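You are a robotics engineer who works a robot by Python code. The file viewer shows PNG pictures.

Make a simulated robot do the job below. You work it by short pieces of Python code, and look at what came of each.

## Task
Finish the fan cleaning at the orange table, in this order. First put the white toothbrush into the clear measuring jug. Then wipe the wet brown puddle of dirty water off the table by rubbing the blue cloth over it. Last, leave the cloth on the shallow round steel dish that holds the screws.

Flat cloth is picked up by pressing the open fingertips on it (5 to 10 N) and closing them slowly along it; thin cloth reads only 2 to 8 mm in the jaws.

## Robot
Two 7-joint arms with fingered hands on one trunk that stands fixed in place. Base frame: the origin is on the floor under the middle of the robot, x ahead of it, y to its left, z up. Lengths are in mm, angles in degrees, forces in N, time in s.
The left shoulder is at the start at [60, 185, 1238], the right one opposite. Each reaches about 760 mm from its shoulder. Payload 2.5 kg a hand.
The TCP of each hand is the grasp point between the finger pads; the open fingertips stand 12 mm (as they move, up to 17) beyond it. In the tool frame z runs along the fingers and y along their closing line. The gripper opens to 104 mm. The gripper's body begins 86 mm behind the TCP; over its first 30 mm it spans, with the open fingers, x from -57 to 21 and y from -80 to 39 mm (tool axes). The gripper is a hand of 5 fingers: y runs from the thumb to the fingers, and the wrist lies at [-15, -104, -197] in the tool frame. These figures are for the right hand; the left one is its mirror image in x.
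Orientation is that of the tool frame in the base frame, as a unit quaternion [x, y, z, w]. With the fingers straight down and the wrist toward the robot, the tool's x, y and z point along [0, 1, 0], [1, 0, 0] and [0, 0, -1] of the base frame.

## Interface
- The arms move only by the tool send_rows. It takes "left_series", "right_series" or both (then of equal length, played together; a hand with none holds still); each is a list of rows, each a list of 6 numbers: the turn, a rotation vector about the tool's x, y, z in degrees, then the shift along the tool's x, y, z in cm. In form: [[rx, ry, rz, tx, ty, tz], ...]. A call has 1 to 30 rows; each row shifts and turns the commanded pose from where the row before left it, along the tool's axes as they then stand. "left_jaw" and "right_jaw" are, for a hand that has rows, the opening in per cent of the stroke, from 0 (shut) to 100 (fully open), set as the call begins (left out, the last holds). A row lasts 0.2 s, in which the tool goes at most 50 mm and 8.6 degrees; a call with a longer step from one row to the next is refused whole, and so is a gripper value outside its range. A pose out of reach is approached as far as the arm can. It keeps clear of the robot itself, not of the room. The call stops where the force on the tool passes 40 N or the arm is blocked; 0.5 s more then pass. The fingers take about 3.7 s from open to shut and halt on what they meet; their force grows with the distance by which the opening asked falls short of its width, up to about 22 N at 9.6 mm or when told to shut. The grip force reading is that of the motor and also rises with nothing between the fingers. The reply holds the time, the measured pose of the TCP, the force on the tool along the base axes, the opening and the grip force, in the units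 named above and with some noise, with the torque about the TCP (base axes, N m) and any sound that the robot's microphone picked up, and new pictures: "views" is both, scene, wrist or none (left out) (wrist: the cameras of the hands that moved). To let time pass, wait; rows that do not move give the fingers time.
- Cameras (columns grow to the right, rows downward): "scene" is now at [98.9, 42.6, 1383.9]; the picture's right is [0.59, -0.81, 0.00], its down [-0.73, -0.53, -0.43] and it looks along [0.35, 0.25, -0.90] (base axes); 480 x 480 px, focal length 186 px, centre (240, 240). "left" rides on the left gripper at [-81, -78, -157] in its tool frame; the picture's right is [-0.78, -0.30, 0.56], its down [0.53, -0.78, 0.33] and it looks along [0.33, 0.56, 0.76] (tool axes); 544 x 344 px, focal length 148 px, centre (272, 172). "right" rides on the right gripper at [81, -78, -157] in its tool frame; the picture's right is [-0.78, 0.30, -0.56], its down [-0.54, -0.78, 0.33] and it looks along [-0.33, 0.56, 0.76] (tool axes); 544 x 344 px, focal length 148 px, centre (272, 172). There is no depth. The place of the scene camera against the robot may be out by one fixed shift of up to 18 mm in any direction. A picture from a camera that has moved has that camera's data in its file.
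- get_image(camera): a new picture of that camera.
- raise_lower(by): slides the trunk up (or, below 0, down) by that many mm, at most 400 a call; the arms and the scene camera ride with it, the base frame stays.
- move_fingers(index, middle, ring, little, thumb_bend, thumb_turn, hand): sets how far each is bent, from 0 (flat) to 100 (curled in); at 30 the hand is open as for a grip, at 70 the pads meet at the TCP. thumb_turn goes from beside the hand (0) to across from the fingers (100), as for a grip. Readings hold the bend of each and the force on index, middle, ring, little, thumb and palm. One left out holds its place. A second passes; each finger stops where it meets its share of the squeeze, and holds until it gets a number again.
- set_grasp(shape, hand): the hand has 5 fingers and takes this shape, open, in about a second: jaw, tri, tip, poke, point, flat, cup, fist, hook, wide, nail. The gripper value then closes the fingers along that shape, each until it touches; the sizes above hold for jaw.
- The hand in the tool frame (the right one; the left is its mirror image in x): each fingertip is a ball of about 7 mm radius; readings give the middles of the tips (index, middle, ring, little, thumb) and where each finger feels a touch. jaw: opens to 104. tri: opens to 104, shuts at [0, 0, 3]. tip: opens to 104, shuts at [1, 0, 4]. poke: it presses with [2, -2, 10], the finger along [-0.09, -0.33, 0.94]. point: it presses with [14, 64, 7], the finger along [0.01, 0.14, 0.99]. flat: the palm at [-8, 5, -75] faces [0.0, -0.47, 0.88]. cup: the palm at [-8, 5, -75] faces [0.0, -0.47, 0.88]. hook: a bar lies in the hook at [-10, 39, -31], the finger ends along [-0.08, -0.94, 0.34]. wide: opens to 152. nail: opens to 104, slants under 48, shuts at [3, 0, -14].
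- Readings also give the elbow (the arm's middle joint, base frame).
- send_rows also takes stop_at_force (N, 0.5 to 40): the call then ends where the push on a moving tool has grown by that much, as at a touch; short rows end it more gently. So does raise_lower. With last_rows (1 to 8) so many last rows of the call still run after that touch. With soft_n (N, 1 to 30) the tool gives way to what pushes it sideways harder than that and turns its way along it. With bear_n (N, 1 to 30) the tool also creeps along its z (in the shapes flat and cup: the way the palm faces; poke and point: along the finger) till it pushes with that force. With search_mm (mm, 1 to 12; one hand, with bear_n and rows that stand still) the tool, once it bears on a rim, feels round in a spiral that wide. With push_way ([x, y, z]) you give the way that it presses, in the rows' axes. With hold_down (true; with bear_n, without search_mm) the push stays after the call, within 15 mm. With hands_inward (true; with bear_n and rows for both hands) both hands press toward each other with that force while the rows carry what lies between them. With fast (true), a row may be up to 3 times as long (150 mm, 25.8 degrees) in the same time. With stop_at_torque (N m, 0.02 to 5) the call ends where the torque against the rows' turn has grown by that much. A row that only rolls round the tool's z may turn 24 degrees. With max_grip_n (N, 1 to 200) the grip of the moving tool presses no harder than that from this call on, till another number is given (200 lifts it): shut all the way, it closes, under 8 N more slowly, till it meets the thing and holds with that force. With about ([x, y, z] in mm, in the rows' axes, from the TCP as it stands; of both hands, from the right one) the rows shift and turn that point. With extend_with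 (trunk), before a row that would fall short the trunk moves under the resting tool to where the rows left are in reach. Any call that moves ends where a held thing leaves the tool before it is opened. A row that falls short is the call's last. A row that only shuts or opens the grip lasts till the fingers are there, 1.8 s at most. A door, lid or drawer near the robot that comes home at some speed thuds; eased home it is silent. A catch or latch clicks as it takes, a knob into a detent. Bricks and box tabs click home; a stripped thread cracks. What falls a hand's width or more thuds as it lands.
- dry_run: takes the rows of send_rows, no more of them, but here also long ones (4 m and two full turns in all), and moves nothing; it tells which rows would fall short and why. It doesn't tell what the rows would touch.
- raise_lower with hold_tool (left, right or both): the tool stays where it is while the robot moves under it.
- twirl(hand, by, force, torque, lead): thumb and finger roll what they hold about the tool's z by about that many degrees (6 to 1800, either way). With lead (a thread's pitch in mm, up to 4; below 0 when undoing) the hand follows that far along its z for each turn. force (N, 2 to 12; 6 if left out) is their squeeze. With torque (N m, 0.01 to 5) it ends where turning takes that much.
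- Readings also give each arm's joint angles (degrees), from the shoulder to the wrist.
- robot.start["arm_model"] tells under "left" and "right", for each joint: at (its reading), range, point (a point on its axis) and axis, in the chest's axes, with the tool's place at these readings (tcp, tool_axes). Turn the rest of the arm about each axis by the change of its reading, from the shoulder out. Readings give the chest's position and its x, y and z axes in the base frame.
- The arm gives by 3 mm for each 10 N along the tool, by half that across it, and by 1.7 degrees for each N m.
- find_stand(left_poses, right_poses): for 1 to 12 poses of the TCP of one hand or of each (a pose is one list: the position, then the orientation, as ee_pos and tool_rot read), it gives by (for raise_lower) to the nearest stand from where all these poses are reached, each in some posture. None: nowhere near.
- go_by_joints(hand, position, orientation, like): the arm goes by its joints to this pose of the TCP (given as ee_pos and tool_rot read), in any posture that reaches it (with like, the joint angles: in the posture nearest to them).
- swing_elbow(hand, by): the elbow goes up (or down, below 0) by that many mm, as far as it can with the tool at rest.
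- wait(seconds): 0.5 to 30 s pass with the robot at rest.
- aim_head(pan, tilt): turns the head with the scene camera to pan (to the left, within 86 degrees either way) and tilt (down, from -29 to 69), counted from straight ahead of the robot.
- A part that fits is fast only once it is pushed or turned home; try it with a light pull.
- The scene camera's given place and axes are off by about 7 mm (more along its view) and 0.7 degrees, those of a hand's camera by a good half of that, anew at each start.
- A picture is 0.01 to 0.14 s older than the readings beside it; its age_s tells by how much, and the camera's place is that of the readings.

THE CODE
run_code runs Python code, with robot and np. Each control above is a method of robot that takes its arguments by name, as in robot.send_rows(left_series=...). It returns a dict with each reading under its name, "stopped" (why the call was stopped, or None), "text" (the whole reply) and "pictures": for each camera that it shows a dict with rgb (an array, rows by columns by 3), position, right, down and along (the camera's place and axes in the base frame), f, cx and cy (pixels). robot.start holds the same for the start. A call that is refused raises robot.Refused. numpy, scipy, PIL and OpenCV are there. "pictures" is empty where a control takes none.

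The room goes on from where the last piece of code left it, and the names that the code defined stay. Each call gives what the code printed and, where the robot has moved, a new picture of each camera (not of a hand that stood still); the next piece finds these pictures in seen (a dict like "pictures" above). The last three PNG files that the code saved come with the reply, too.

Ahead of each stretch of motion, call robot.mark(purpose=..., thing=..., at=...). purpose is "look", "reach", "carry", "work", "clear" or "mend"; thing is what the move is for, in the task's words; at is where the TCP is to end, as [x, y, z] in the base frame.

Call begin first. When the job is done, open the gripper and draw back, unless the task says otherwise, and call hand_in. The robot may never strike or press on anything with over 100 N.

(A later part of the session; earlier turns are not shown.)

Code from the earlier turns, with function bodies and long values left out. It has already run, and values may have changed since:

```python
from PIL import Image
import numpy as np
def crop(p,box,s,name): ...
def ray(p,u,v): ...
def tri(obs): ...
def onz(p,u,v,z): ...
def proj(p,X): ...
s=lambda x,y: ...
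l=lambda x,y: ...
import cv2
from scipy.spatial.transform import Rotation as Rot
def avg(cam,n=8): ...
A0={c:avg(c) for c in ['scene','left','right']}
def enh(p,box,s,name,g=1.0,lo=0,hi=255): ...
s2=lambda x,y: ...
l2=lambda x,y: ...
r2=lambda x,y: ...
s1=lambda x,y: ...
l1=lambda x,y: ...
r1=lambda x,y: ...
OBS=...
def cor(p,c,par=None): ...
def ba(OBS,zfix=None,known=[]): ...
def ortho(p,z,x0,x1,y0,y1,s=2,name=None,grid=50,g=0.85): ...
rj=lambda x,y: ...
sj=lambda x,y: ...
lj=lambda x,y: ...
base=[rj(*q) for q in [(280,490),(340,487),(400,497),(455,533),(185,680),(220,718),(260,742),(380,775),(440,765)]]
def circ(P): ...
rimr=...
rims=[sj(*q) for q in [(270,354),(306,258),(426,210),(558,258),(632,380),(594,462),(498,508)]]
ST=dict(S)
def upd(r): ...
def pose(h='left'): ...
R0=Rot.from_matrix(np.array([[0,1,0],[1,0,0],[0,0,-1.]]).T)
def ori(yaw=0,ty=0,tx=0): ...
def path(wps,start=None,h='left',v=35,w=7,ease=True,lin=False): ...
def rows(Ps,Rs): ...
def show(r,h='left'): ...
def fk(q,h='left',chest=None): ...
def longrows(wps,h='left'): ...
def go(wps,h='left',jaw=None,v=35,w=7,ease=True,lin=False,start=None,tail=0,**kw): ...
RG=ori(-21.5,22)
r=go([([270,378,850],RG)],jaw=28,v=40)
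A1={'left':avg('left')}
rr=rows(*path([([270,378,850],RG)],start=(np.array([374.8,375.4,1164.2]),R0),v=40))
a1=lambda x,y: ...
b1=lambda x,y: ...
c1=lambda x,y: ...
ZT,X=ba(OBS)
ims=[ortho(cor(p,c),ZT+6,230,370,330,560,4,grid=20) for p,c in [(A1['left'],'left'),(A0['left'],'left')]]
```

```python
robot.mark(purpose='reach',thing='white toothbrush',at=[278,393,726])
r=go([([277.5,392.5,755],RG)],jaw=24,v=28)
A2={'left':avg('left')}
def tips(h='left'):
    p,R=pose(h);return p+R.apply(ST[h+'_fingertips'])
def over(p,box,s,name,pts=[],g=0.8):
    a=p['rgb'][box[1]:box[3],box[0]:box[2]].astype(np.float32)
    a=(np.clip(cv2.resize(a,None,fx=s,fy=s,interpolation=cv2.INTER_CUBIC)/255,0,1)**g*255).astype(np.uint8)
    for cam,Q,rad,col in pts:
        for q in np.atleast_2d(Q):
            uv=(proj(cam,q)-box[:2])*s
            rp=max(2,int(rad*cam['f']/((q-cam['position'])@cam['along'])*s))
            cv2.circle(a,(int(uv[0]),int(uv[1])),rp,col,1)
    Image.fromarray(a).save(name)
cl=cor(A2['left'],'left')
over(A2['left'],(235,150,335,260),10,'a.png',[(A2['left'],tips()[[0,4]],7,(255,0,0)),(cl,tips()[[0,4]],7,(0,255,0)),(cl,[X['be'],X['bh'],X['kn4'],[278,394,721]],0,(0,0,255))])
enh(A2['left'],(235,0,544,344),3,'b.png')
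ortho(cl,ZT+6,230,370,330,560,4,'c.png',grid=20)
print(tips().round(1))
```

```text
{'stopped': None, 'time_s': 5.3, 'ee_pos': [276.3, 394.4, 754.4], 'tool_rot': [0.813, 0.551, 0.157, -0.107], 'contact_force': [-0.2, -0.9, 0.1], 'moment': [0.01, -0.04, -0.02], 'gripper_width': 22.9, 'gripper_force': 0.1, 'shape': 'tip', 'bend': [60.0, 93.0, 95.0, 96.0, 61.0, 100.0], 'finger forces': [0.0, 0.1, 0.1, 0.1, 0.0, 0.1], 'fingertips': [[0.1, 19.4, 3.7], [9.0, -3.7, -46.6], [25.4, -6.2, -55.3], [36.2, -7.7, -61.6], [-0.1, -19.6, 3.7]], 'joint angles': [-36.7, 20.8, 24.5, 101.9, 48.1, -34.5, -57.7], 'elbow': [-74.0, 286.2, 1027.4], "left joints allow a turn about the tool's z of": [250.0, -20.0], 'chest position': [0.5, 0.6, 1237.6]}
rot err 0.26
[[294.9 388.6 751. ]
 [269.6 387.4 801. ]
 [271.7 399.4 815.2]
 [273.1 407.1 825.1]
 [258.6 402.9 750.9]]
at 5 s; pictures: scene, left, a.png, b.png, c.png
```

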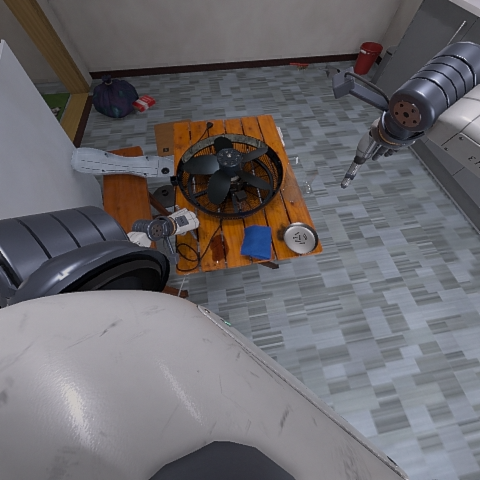

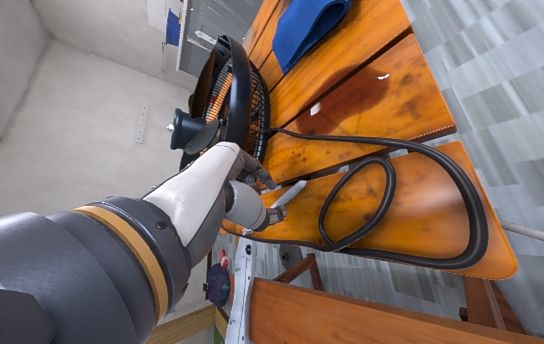

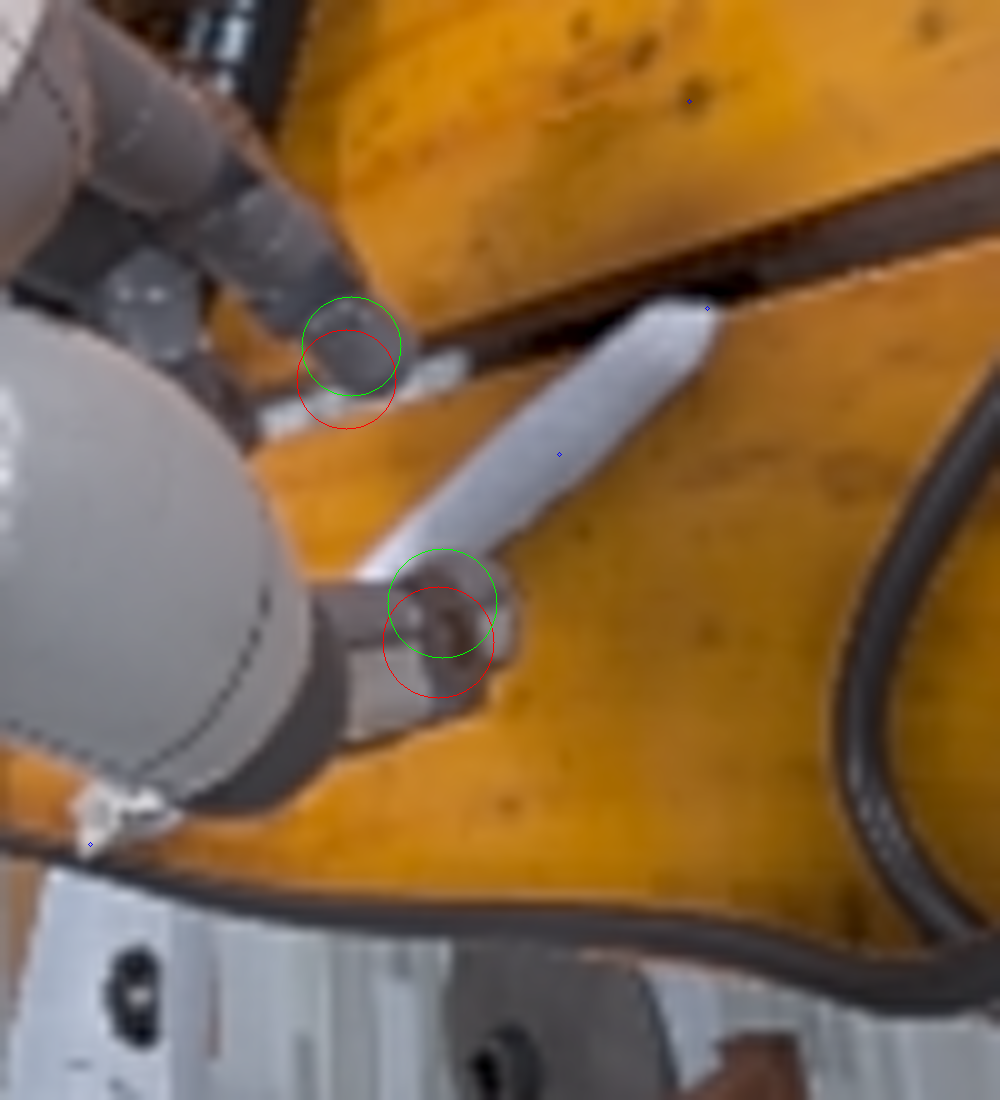

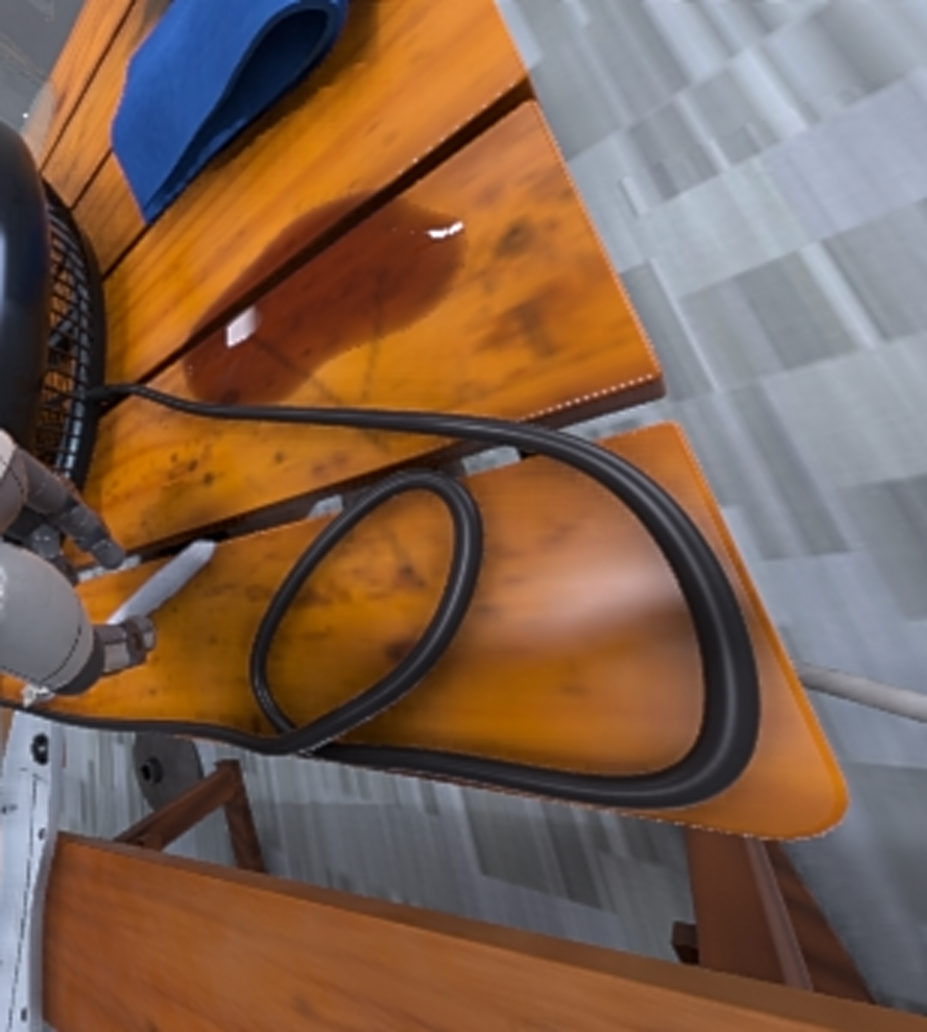

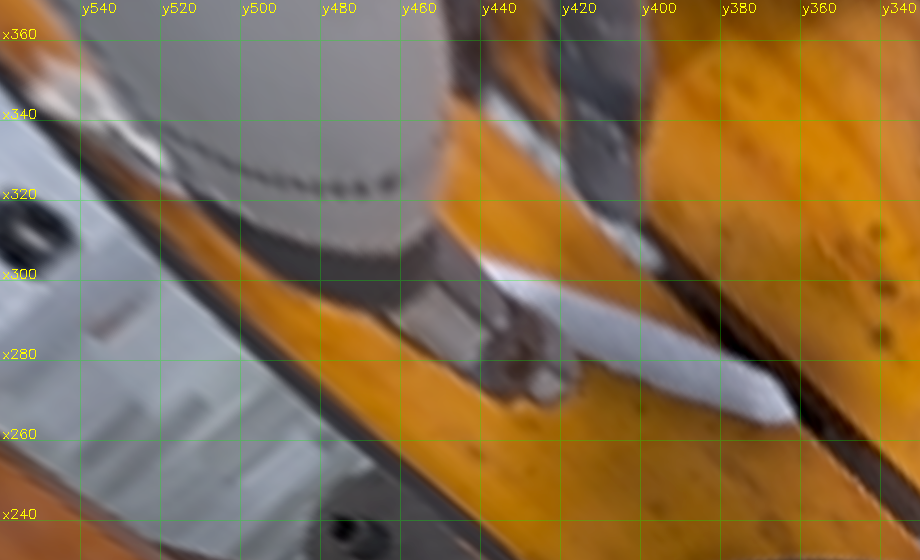

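```python
CMD={'left':(np.array([276.1,394.2,753.5]),pose()[1])}
def go(wps,h='left',jaw=None,v=35,w=7,ease=True,lin=False,start=None,tail=0,**kw):
    Ps,Rs=path(wps,start=start or CMD.get(h) or pose(h),h=h,v=v,w=w,ease=ease,lin=lin)
    a={h+'_series':rows(Ps,Rs)+[[0.]*6]*tail}
    if jaw is not None:a[h+'_jaw']=jaw
    r=upd(robot.send_rows(**a,**kw));show(r,h)
    CMD[h]=pose(h) if (r['stopped'] or 'bear_n' in kw) else (Ps[-1],Rs[-1])
    return r
r=go([([278,393.8,740],RG),([278,393.8,720],RG)],v=3.2,ease=False,stop_at_force=2.5)
print(r['text'][:400]);print(tips().round(1))
A3={'left':avg('left',4)};cl=cor(A3['left'],'left')
over(A3['left'],(235,150,335,260),10,'a.png',[(cl,tips()[[0,4]],7,(0,255,0)),(cl,[X['be'],X['bh'],X['kn4'],[278,394,721]],0,(0,0,255))])
```

```text
{'stopped': "stopped in row 9 (left hand): the force on the tool changed by as much as was asked; the commanded pose now lies on the row's line, as far along as the tool got", 'time_s': 7.6, 'ee_pos': [276.3, 392.7, 731.9], 'tool_rot': [0.809, 0.556, 0.158, -0.107], 'contact_force': [0.3, -0.3, 1.3], 'moment': [0.04, 0.05, -0.03], 'gripper_width': 23.4, 'gripper_force': 0.0, 'shape': 'tip', 'bend': [60.0, 93.0, 95.0, 96.0, 61.0, 100.0], 'finger forces': [0.0, 0.1, 0.0, 0.0, 1.1, 0.0], 'fingertips': [[0.1, 19.4, 3.7], [9.0, -3.7, -46.6], [25.4, -6.2, -55.3], [36.2, -7.7, -61.6], [-0.4, -20.9, 2.9]], 'touch': [None, None, None, None, [-3.6, -23.8, 12.4]], 'joint angles': [-34.3, 20.6, 22.0, 96.6, 48.5, -31.0, -59.6], 'elbow': [-65.0, 285.2, 1021.5], "left joints allow a turn about the tool's z of": [250.0, -30.0], 'chest position': [0.5, 0.5, 1237.5]}
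time_s: 7.6
left_ee_pos: [276.3, 392.7, 731.9]
left_tool_rot: [0.809, 0.556, 0.158, -0.107]
left_contact_force: [0.3, -0.3, 1.3]
left_moment: [0.04, 0.05, -0.03]
left_gripper_width: 23.4
left_gripper_force: 0.0
left_shape: tip
left_bend: [60.0, 93.0, 95.0, 96.0, 61.0, 100.0]
left_finger forces: [0.0, 0.1, 0.0, 0.0, 1.1, 0.0]
left_fingertips: [[0.1, 19.4, 3.7], [9.0, -3.7, -46.6], [25.4, -6.2, -55.
[[294.9 387.1 728.6]
 [269.5 385.6 778.5]
 [271.4 397.6 792.7]
 [272.7 405.3 802.6]
 [257.1 400.9 729. ]]
at 8 s; pictures: scene, left, a.png
```

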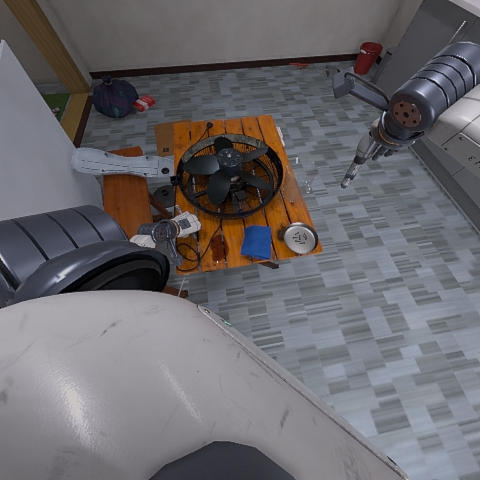

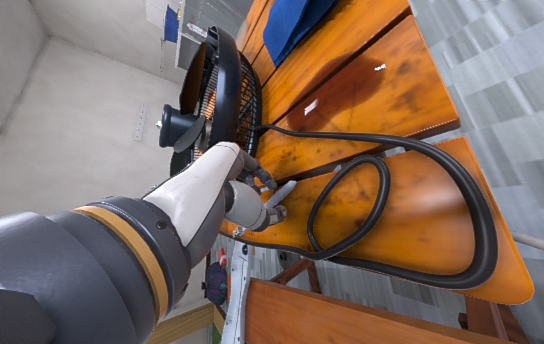

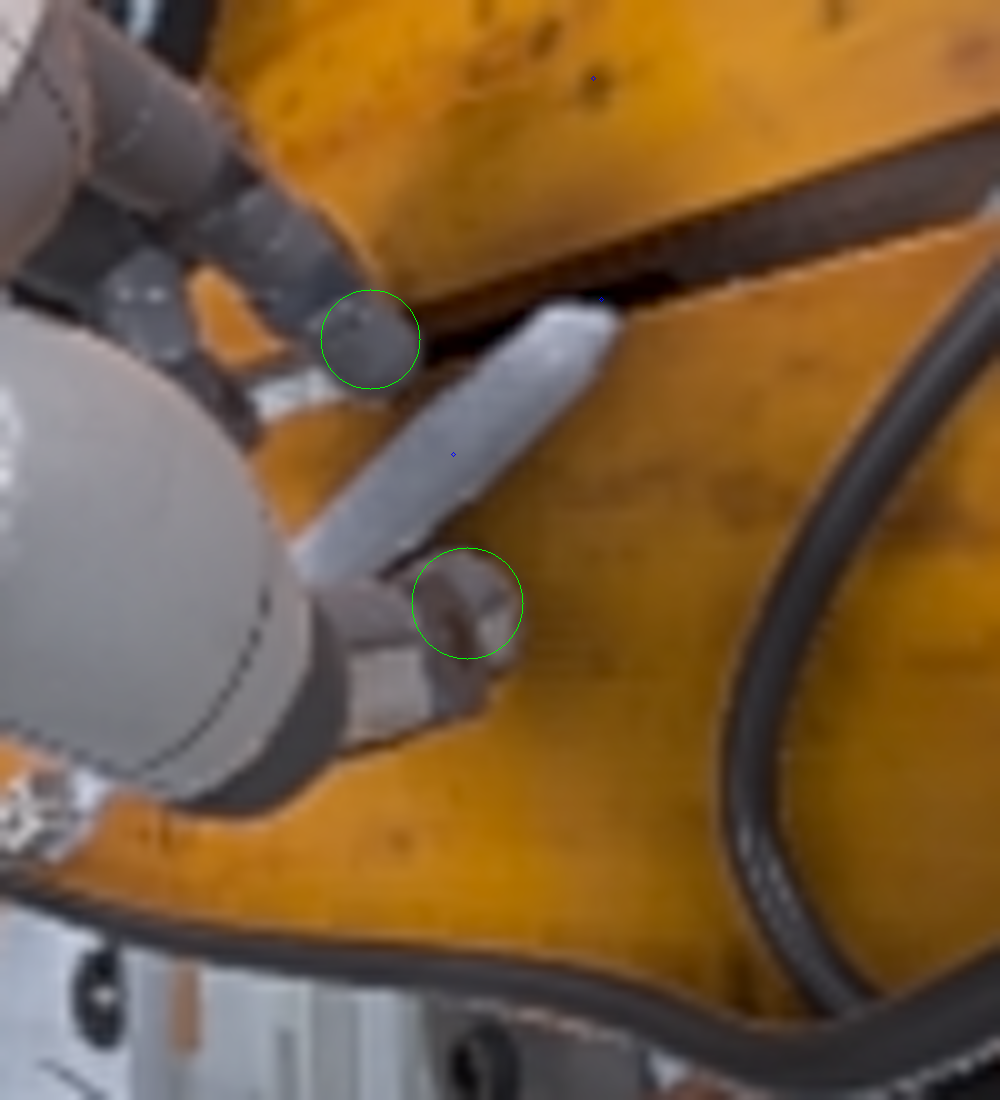

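```python
r=upd(robot.send_rows(left_series=[[0.]*6]*3,left_jaw=0,max_grip_n=10,bear_n=2.5));show(r);CMD['left']=pose()
print(tips().round(1))
A4={'left':avg('left',4)};cl=cor(A4['left'],'left')
over(A4['left'],(225,150,335,260),9,'a.png',[(cl,tips()[[0,4]],7,(0,255,0)),(cl,[X['be'],X['bh'],X['kn4']],0,(0,0,255))])
```

```text
{'stopped': None, 'time_s': 9.7, 'ee_pos': [278.9, 394.5, 732.0], 'tool_rot': [0.809, 0.556, 0.158, -0.107], 'contact_force': [0.3, -1.0, 0.6], 'mean force': [0.6, -0.54, 2.24], 'moment': [-0.03, -0.01, 0.01], 'gripper_width': 9.9, 'gripper_force': 10.2, 'shape': 'tip', 'bend': [65.0, 99.0, 100.0, 100.0, 68.0, 100.0], 'finger forces': [10.3, 0.0, 0.0, 0.0, 8.7, 0.1], 'fingertips': [[-0.8, 13.1, 4.8], [8.2, -2.7, -56.4], [25.1, -6.1, -62.4], [35.3, -6.7, -67.8], [-0.1, -7.4, 2.4]], 'touch': [[-0.7, 9.0, 4.5], None, None, None, [-1.0, -3.7, 4.4]], 'joint angles': [-34.2, 20.8, 22.0, 96.4, 48.8, -30.8, -59.7], 'elbow': [-66.2, 286.9, 1023.3], "left joints allow a turn about the tool's z of": [250.0, -30.0], 'chest position': [0.4, 0.4, 1237.6]}
[[291.5 390.8 727.3]
 [271.4 382.9 787.4]
 [273.  396.7 799.2]
 [275.1 403.8 808.1]
 [272.3 397.9 729.7]]
at 10 s; pictures: scene, left, a.png
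```

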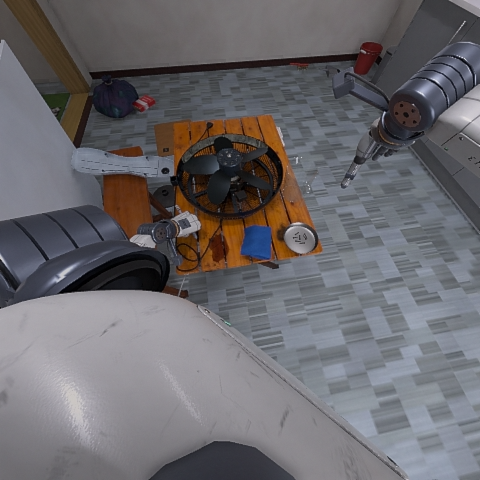

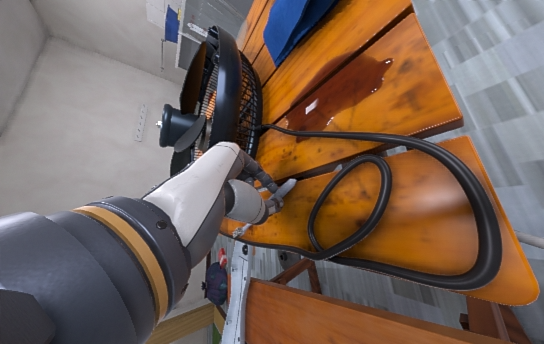

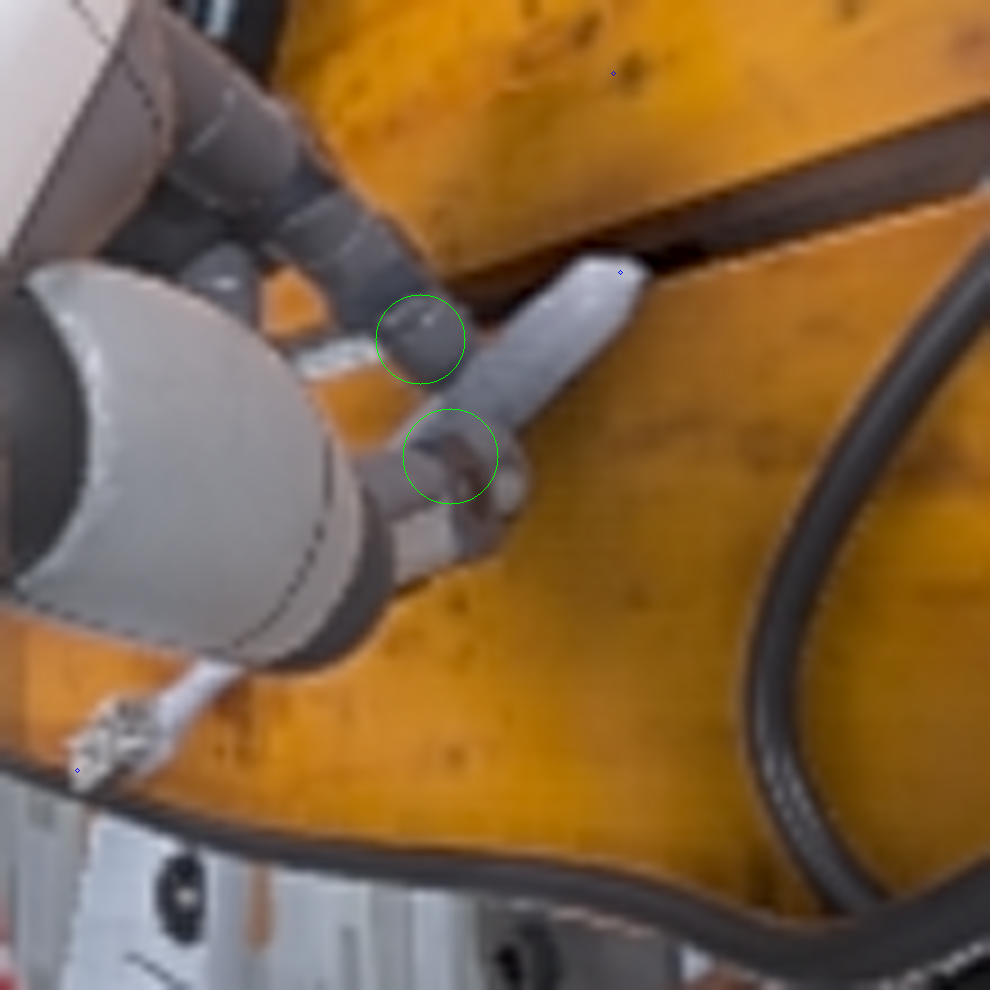

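```python
robot.mark(purpose='carry',thing='white toothbrush',at=[670,180,890])
pg,Rg=pose()
BH=Rg.inv().apply(np.array([334,532,726])-pg);BE=Rg.inv().apply(np.array([269,360,726])-pg);print(BH,BE)
r=go([([279,394,742],Rg),([285,385,860],Rg)],v=22)
A5={'left':avg('left',4)};cl=cor(A5['left'],'left')
def tl(q,h='left'):
    p,R=pose(h);return p+R.apply(q)
over(A5['left'],(215,150,335,260),8,'a.png',[(cl,tips()[[0,4]],7,(0,255,0)),(cl,tl([BH,BE]),0,(0,0,255))])
ZT,X=ba(OBS,zfix=719.3)
C0={c:cor(A0[c],c) for c in A0}
print('base',circ([onz(C0['right'],u,v,ZT+3) for u,v in base]))
for z in (850,860,870):
    print(z,circ([onz(C0['right'],u,v,z) for u,v in rimr])[0],circ([onz(C0['scene'],u,v,z) for u,v in rims])[0])
```

```text
[135.07896263   2.07270982  61.05438337] [-35.40178495   3.12429827  -7.82383428]
{'stopped': 'stopped in row 4 (left hand): the held thing left the tool; the commanded pose is now the measured one', 'time_s': 10.8, 'ee_pos': [278.9, 390.7, 781.4], 'tool_rot': [0.809, 0.556, 0.157, -0.108], 'contact_force': [-0.1, 0.0, 0.1], 'moment': [0.02, -0.03, 0.02], 'gripper_width': 0.0, 'gripper_force': 3.3, 'shape': 'tip', 'bend': [67.0, 93.0, 95.0, 96.0, 70.0, 100.0], 'finger forces': [0.1, 0.0, 0.1, 0.0, 0.0, 0.0], 'fingertips': [[-2.3, 8.3, 4.9], [8.6, -4.1, -48.1], [24.8, -6.7, -54.5], [35.8, -7.9, -62.3], [-0.2, -6.0, 3.1]], 'joint angles': [-38.0, 20.5, 26.8, 108.4, 44.7, -39.3, -52.4], 'elbow': [-78.5, 290.6, 1029.3], "left joints allow a turn about the tool's z of": [250.0, -20.0], 'chest position': [0.5, 0.6, 1237.5]}
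[[ 7.13 -2.9   1.67 -0.19  0.23  0.08]
 [-4.02  4.95 -3.57 -0.23  0.24 -0.05]
 [-0.64  0.74  1.86  0.04  0.06 -0.16]] zt 719.2002298022652 cost 50.53906311901394 sd zt 0.5088417902606722
corner [512.6 -65.9 719.1]
knot [641.4 139.  719.5]
g2 [379.1  64.5 718.7]
g3 [312.9 131.4 719.1]
g4 [245.2 198.  719.2]
g5 [175.8 268.2 718.9]
scr [524.2  19.4 726.1]
scr2 [492.   15.1 726.3]
scr3 [517.3  52.2 726. ]
cFR [475.8 150.5 736.2]
cNR [362.6  82.1 728.5]
cNL [304.3 180.8 748.6]
cFL [413.8 238.5 725.9]
hub [574.9 426.8 875.1]
box [523.2 332.2 757.9]
hole1 [425.  269.4 812.4]
hole2 [576.7 210.2 812.2]
bh [331.9 535.  732.4]
be [264.7 362.4 726.1]
kn2 [225.4 237.3 719.7]
kn3 [186.1 352.2 719.4]
kn4 [290.2 343.4 718.7]
base (array([688.3, 165. ,  47.8]), array([ 0.7,  0. ,  0.7, -1.6,  0.6, -0.4, -1.6,  0.2,  1.2]))
850 [697.3 167.7  61.1] [702.3 167.2  61.1]
860 [690.9 165.8  59.5] [691.1 164.8  60. ]
870 [684.5 163.9  57.9] [680.  162.5  58.8]
at 11 s; pictures: scene, left, a.png
```

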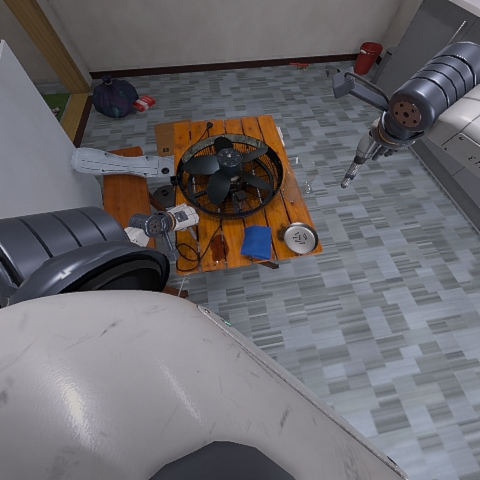

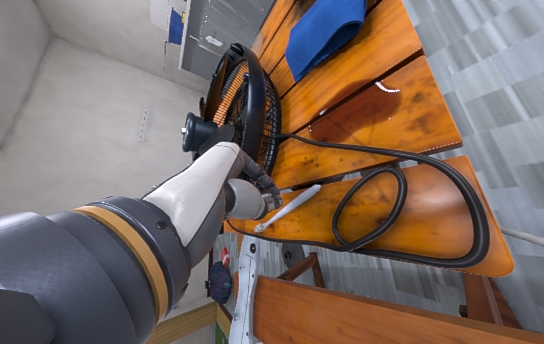

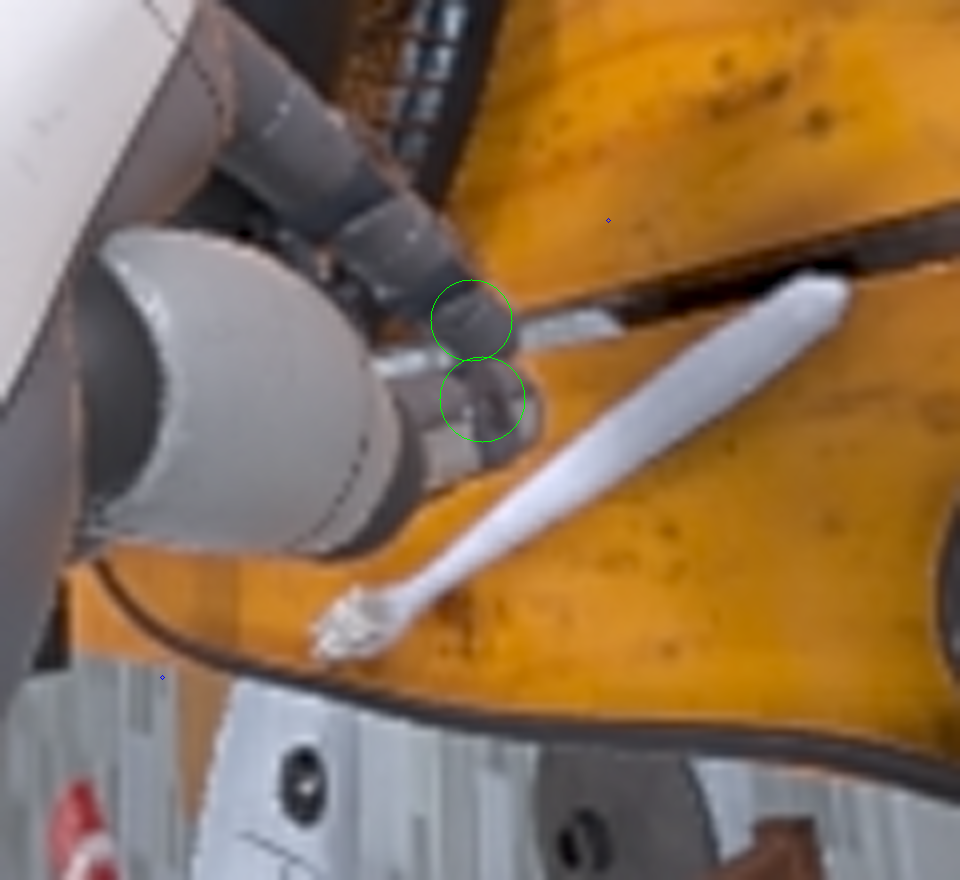

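```python
print(r['text'])
ortho(cor(A5['left'],'left'),ZT+5,230,370,330,560,4,'a.png',grid=20)
sc=avg('scene',4)
ims=[ortho(cor(sc,'scene'),812,200,420,280,560,3,grid=20),ortho(C0['left'],812,200,420,280,560,3,grid=20)]
Image.fromarray(np.vstack(ims)).save('b.png')
enh(A3['left'],(225,165,315,250),11,'c.png',0.9,30,200)
```

```text
time_s: 10.8
left_ee_pos: [278.9, 390.7, 781.4]
left_tool_rot: [0.809, 0.556, 0.157, -0.108]
left_contact_force: [-0.1, 0.0, 0.1]
left_moment: [0.02, -0.03, 0.02]
left_gripper_width: 0.0
left_gripper_force: 3.3
left_shape: tip
left_bend: [67.0, 93.0, 95.0, 96.0, 70.0, 100.0]
left_finger forces: [0.1, 0.0, 0.1, 0.0, 0.0, 0.0]
left_fingertips: [[-2.3, 8.3, 4.9], [8.6, -4.1, -48.1], [24.8, -6.7, -54.5], [35.8, -7.9, -62.3], [-0.2, -6.0, 3.1]]
left_joint angles: [-38.0, 20.5, 26.8, 108.4, 44.7, -39.3, -52.4]
left_elbow: [-78.5, 290.6, 1029.3]
right_ee_pos: [531.8, 15.7, 1074.9]
right_tool_rot: [0.707, 0.707, 0.0, 0.0]
right_contact_force: [0.0, -0.1, 0.1]
right_moment: [0.0, -0.01, 0.02]
right_gripper_width: 103.7
right_gripper_force: 0.0
right_shape: jaw
right_bend: [30.0, 30.0, 30.0, 30.0, 30.0, 97.0]
right_finger forces: [0.0, 0.1, 0.1, 0.0, 0.1, 0.1]
right_fingertips: [[6.0, 57.9, 3.9], [-10.9, 59.1, 3.9], [-28.3, 59.9, 0.1], [-43.1, 57.1, -19.5], [-0.2, -58.7, 2.0]]
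right_joint angles: [90.9, 15.6, -83.9, 86.9, -124.5, 84.2, -108.8]
right_elbow: [325.0, -237.3, 1245.8]
left joints allow a turn about the tool's z of: [250.0, -20.0]
trunk travel left (down, up): [-633.0, 307.0]
chest position: [0.5, 0.6, 1237.5]
chest axes: [[1.0, 0.0, 0.0001], [0.0, 1.0, 0.0], [-0.0001, 0.0, 1.0]]
head pan, tilt: [35.9, 64.4]
stopped in row 4 (left hand): the held thing left the tool; the commanded pose is now the measured one
at 11 s; pictures: a.png, b.png, c.png
```

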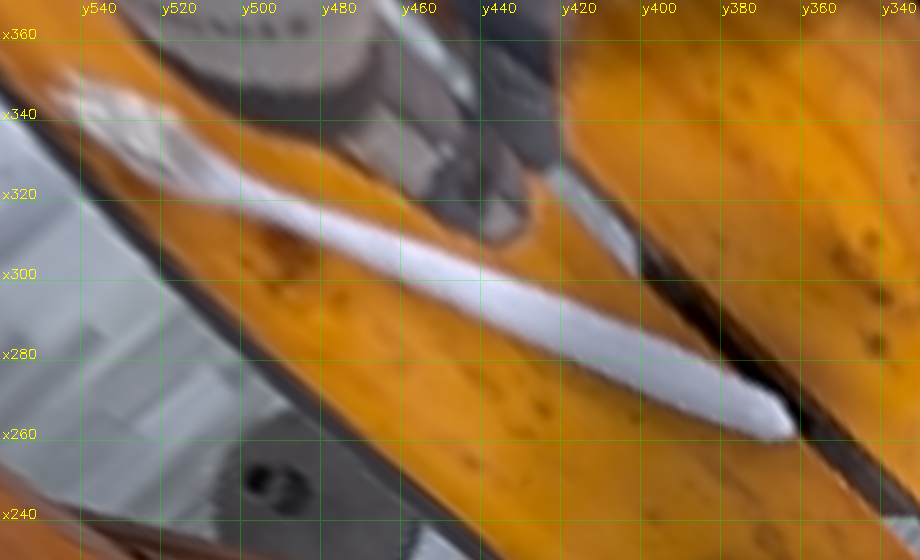

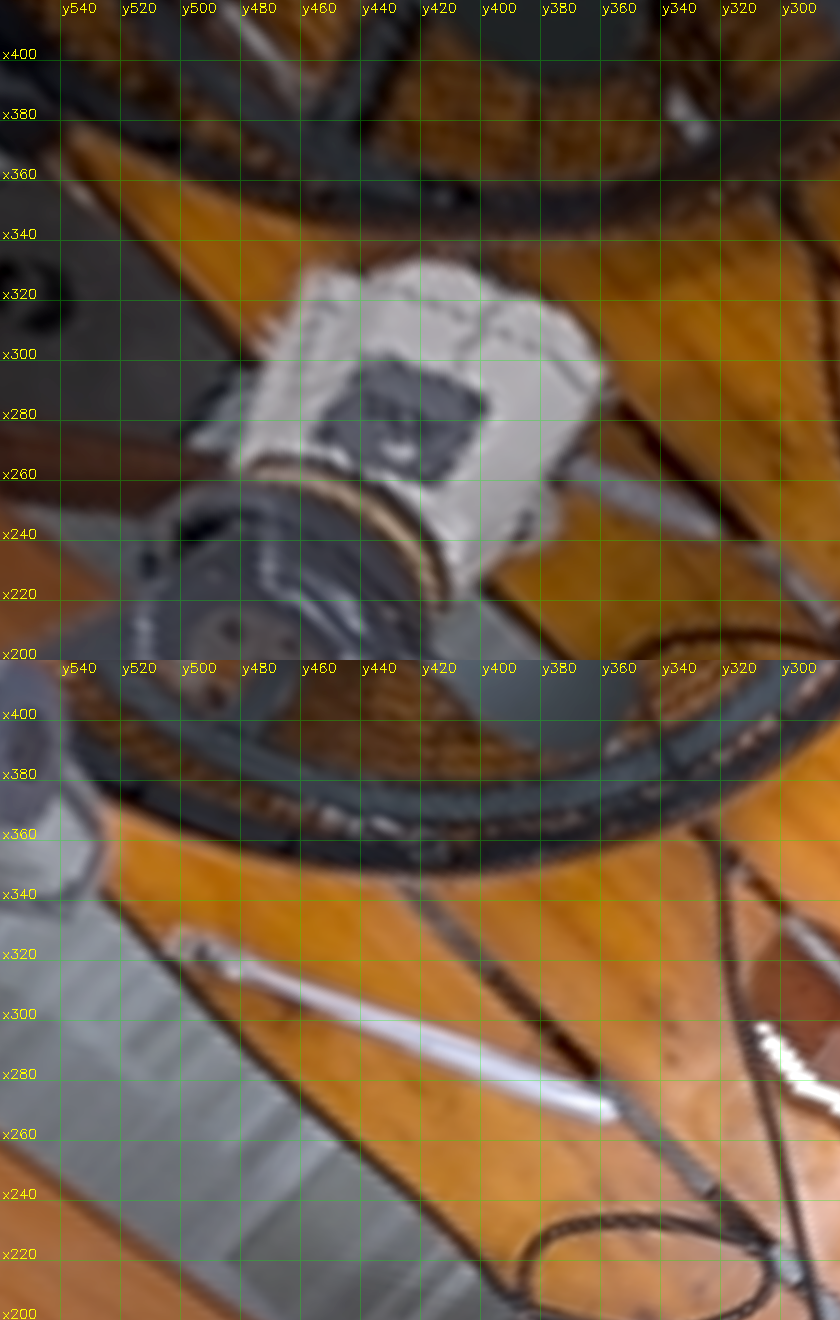

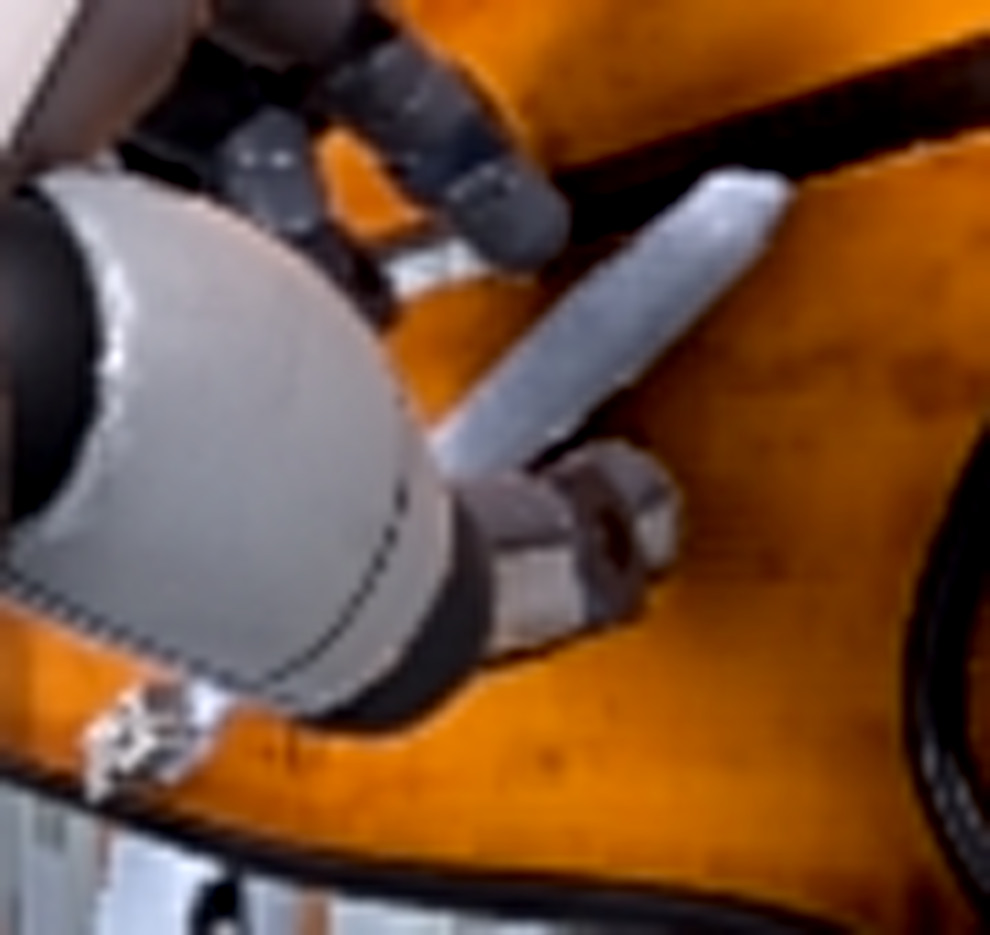

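```python
robot.mark(purpose='mend',thing='white toothbrush',at=[283,410,720])
r=upd(robot.set_grasp(shape='nail',hand='left'));show(r)
RN=ori(-22.5,2)
r=go([([282,408,752],RN)],jaw=24,v=10,w=3.5,tail=2)
A6={'left':avg('left',4)};cl=cor(A6['left'],'left')
over(A6['left'],(215,140,335,260),8,'a.png',[(cl,tips()[[0,4]],7,(0,255,0)),(cl,[[283,410,724]],0,(0,0,255))])
print(tips().round(1))
```

```text
{'stopped': None, 'time_s': 11.7, 'ee_pos': [279.0, 390.9, 781.5], 'tool_rot': [0.809, 0.556, 0.158, -0.107], 'contact_force': [0.3, -1.2, 0.0], 'moment': [-0.02, 0.04, -0.01], 'gripper_width': 95.1, 'gripper_force': 0.1, 'shape': 'nail', 'bend': [33.0, 93.0, 95.0, 96.0, 33.0, 97.0], 'finger forces': [0.0, 0.0, 0.0, 0.0, 0.1, 0.0], 'fingertips': [[-0.4, 53.5, 3.8], [9.1, -2.9, -47.2], [24.8, -6.7, -54.5], [36.9, -7.3, -62.1], [-1.3, -56.6, 3.3]], 'joint angles': [-38.0, 20.5, 26.8, 108.4, 44.8, -39.2, -52.5], 'elbow': [-78.5, 290.6, 1029.3], 'chest position': [0.5, 0.6, 1237.6]}
{'stopped': None, 'time_s': 14.2, 'ee_pos': [281.7, 409.1, 750.6], 'tool_rot': [0.831, 0.556, 0.016, -0.008], 'contact_force': [0.0, 0.7, 0.3], 'mean force': [-0.09, -0.11, 0.06], 'moment': [0.0, -0.01, 0.0], 'gripper_width': 23.7, 'gripper_force': 0.1, 'shape': 'nail', 'bend': [71.0, 93.0, 95.0, 96.0, 50.0, 100.0], 'finger forces': [0.1, 0.0, 0.0, 0.1, 0.0, 0.1], 'fingertips': [[-3.0, 19.0, -13.2], [9.0, -4.7, -46.9], [24.8, -6.7, -54.5], [35.8, -7.8, -62.2], [-2.4, -20.3, -13.5]], 'joint angles': [-29.1, 34.4, 24.7, 85.5, 76.4, -49.4, -64.0], 'elbow': [-32.7, 345.2, 1036.9], "left joints allow a turn about the tool's z of": [150.0, -70.0], 'chest position': [0.5, 0.6, 1237.6]}
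[[297.9 398.7 763.8]
 [280.  417.7 797.8]
 [284.  432.9 805.9]
 [287.  443.2 814. ]
 [261.8 414.2 763.9]]
at 14 s; pictures: scene, left, a.png
```

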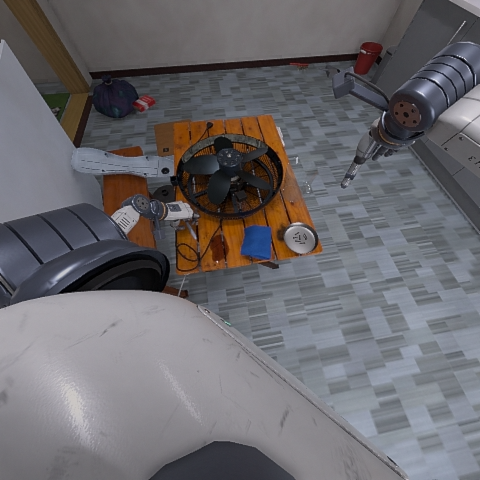

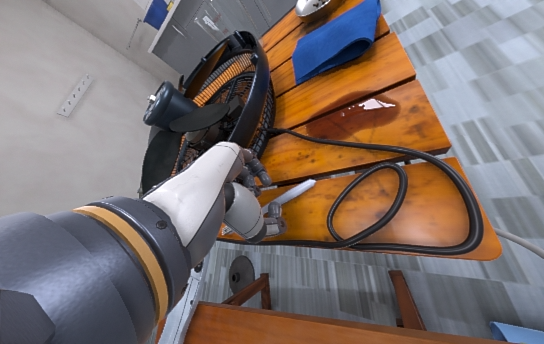

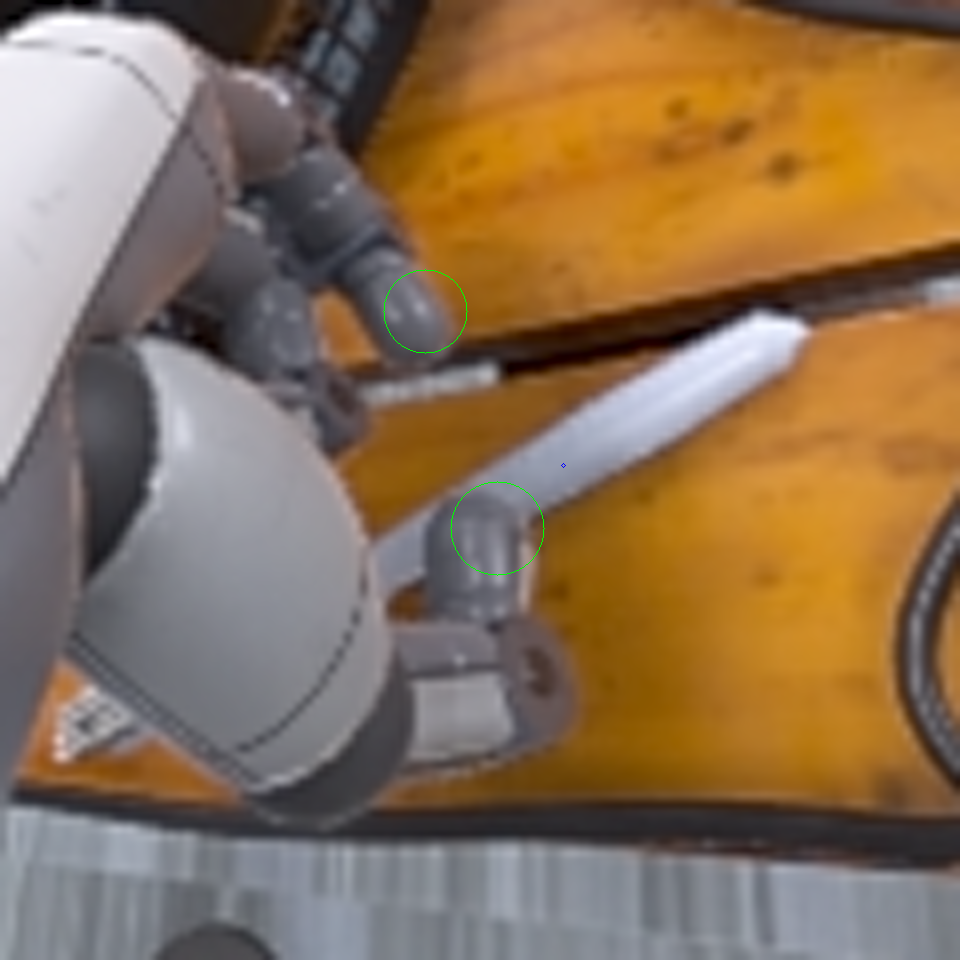

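```python
r=go([([284.5,410,735],RN),([284.5,410,717],RN)],v=5,ease=False,stop_at_force=3)
r=upd(robot.send_rows(left_series=[[0.]*6]*5,bear_n=3));show(r);CMD['left']=pose()
A7={'left':avg('left',4)};cl=cor(A7['left'],'left')
over(A7['left'],(215,140,335,260),8,'a.png',[(cl,tips()[[0,4]],7,(0,255,0)),(cl,[[283,410,724]],0,(0,0,255))])
print(tips().round(1))
```

```text
{'stopped': None, 'time_s': 16.2, 'ee_pos': [283.9, 409.7, 715.7], 'tool_rot': [0.831, 0.555, 0.016, -0.008], 'contact_force': [0.0, -0.7, 0.2], 'moment': [-0.01, 0.01, 0.03], 'gripper_width': 23.7, 'gripper_force': 0.1, 'shape': 'nail', 'bend': [71.0, 93.0, 95.0, 96.0, 50.0, 100.0], 'finger forces': [0.0, 0.1, 0.0, 0.1, 0.0, 0.0], 'fingertips': [[-3.0, 19.0, -13.2], [9.0, -4.7, -46.9], [25.3, -7.4, -56.3], [35.8, -7.8, -62.2], [-2.4, -20.3, -13.5]], 'joint angles': [-23.6, 32.5, 21.6, 75.7, 78.3, -47.4, -72.0], 'elbow': [-13.2, 336.6, 1026.1], "left joints allow a turn about the tool's z of": [130.0, -60.0], 'chest position': [0.5, 0.6, 1237.6]}
{'stopped': None, 'time_s': 17.6, 'ee_pos': [284.5, 409.4, 712.2], 'tool_rot': [0.831, 0.556, 0.016, -0.009], 'contact_force': [-0.1, 0.7, 2.5], 'mean force': [-0.33, 0.41, 1.37], 'moment': [-0.04, -0.02, 0.01], 'gripper_width': 26.4, 'gripper_force': 0.0, 'shape': 'nail', 'bend': [71.0, 93.0, 95.0, 96.0, 50.0, 100.0], 'finger forces': [2.6, 0.1, 0.0, 0.1, 0.0, 0.0], 'fingertips': [[-2.4, 19.2, -14.6], [9.0, -4.7, -46.9], [25.3, -7.4, -56.3], [35.8, -7.8, -62.2], [-2.1, -20.7, -14.8]], 'touch': [[-5.4, 14.1, -7.2], None, None, None, None], 'joint angles': [-22.9, 32.3, 21.3, 74.5, 78.6, -47.2, -73.0], 'elbow': [-10.2, 334.9, 1023.4], "left joints allow a turn about the tool's z of": [120.0, -60.0], 'chest position': [0.4, 0.5, 1237.6]}
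[[301.1 399.4 726.8]
 [282.8 418.  759.4]
 [286.4 433.8 769.4]
 [289.9 443.4 775.6]
 [264.3 414.9 726.9]]
at 18 s; pictures: scene, left, a.png
```

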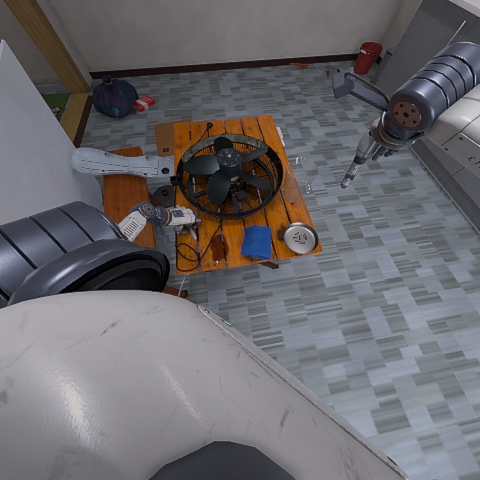

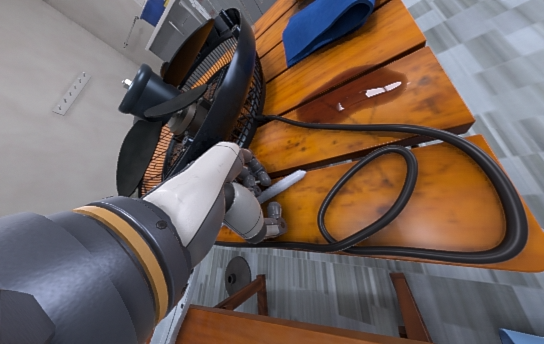

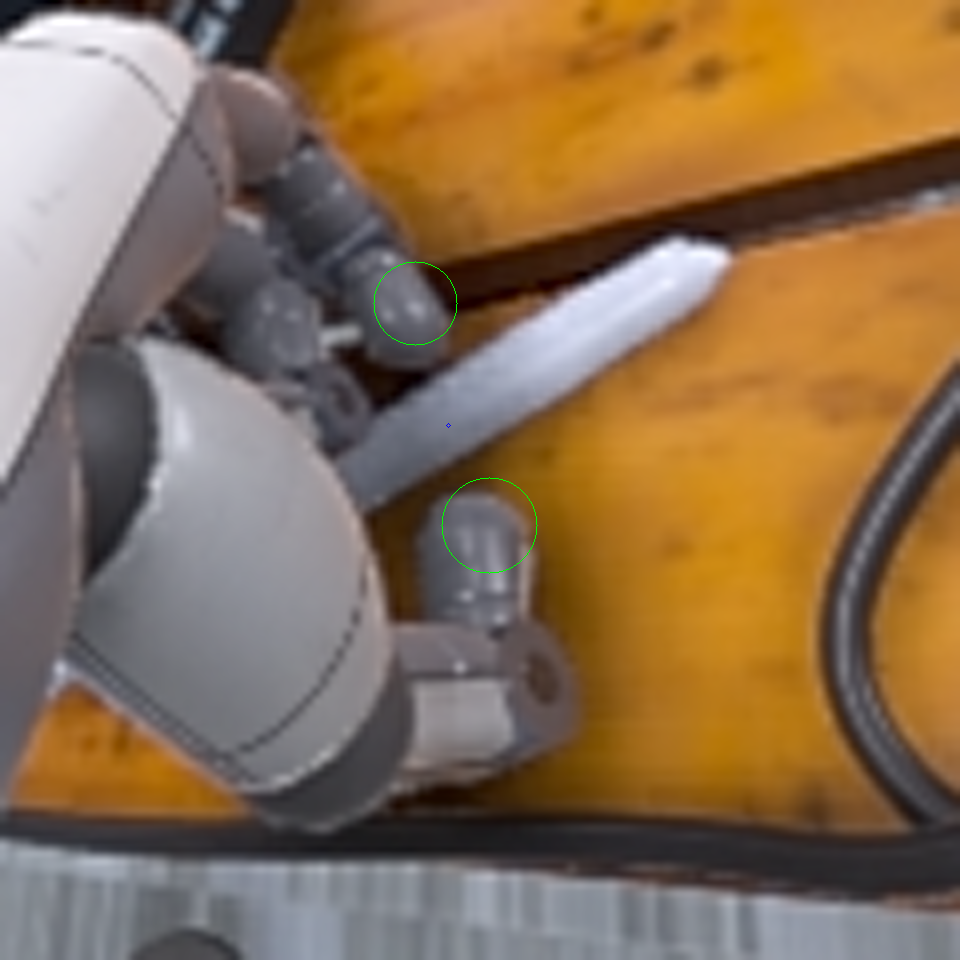

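```python
r=upd(robot.send_rows(left_series=[[0.]*6]*3,left_jaw=0,max_grip_n=5,bear_n=3));show(r);CMD['left']=pose()
A8={'left':avg('left',4)};cl=cor(A8['left'],'left')
over(A8['left'],(215,140,335,260),8,'a.png',[(cl,tips()[[0,4]],7,(0,255,0)),(cl,[[283,410,724]],0,(0,0,255))])
print(tips().round(1))
```

```text
{'stopped': None, 'time_s': 19.6, 'ee_pos': [283.7, 409.9, 712.5], 'tool_rot': [0.832, 0.555, 0.017, -0.006], 'contact_force': [-0.2, -1.5, 4.4], 'mean force': [-0.46, -0.43, 3.1], 'moment': [-0.05, -0.05, -0.06], 'gripper_width': 7.5, 'gripper_force': 5.4, 'shape': 'nail', 'bend': [75.0, 98.0, 100.0, 100.0, 50.0, 100.0], 'finger forces': [9.2, 0.0, 0.0, 0.0, 5.3, 0.1], 'fingertips': [[-3.8, 9.8, -14.2], [9.3, -4.0, -54.5], [25.1, -6.3, -62.9], [35.1, -7.0, -68.4], [-2.3, -13.6, -15.2]], 'touch': [[-3.5, 7.9, -8.4], None, None, None, [-1.8, -7.5, -13.7]], 'joint angles': [-23.0, 32.3, 21.4, 74.6, 78.7, -47.3, -73.1], 'elbow': [-10.2, 334.9, 1023.4], "left joints allow a turn about the tool's z of": [120.0, -60.0], 'chest position': [0.3, 0.3, 1237.6]}
[[291.  402.2 726.6]
 [282.4 418.4 767.3]
 [286.2 433.7 776.2]
 [289.2 443.  782. ]
 [269.9 412.6 727.5]]
at 20 s; pictures: scene, left, a.png
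```

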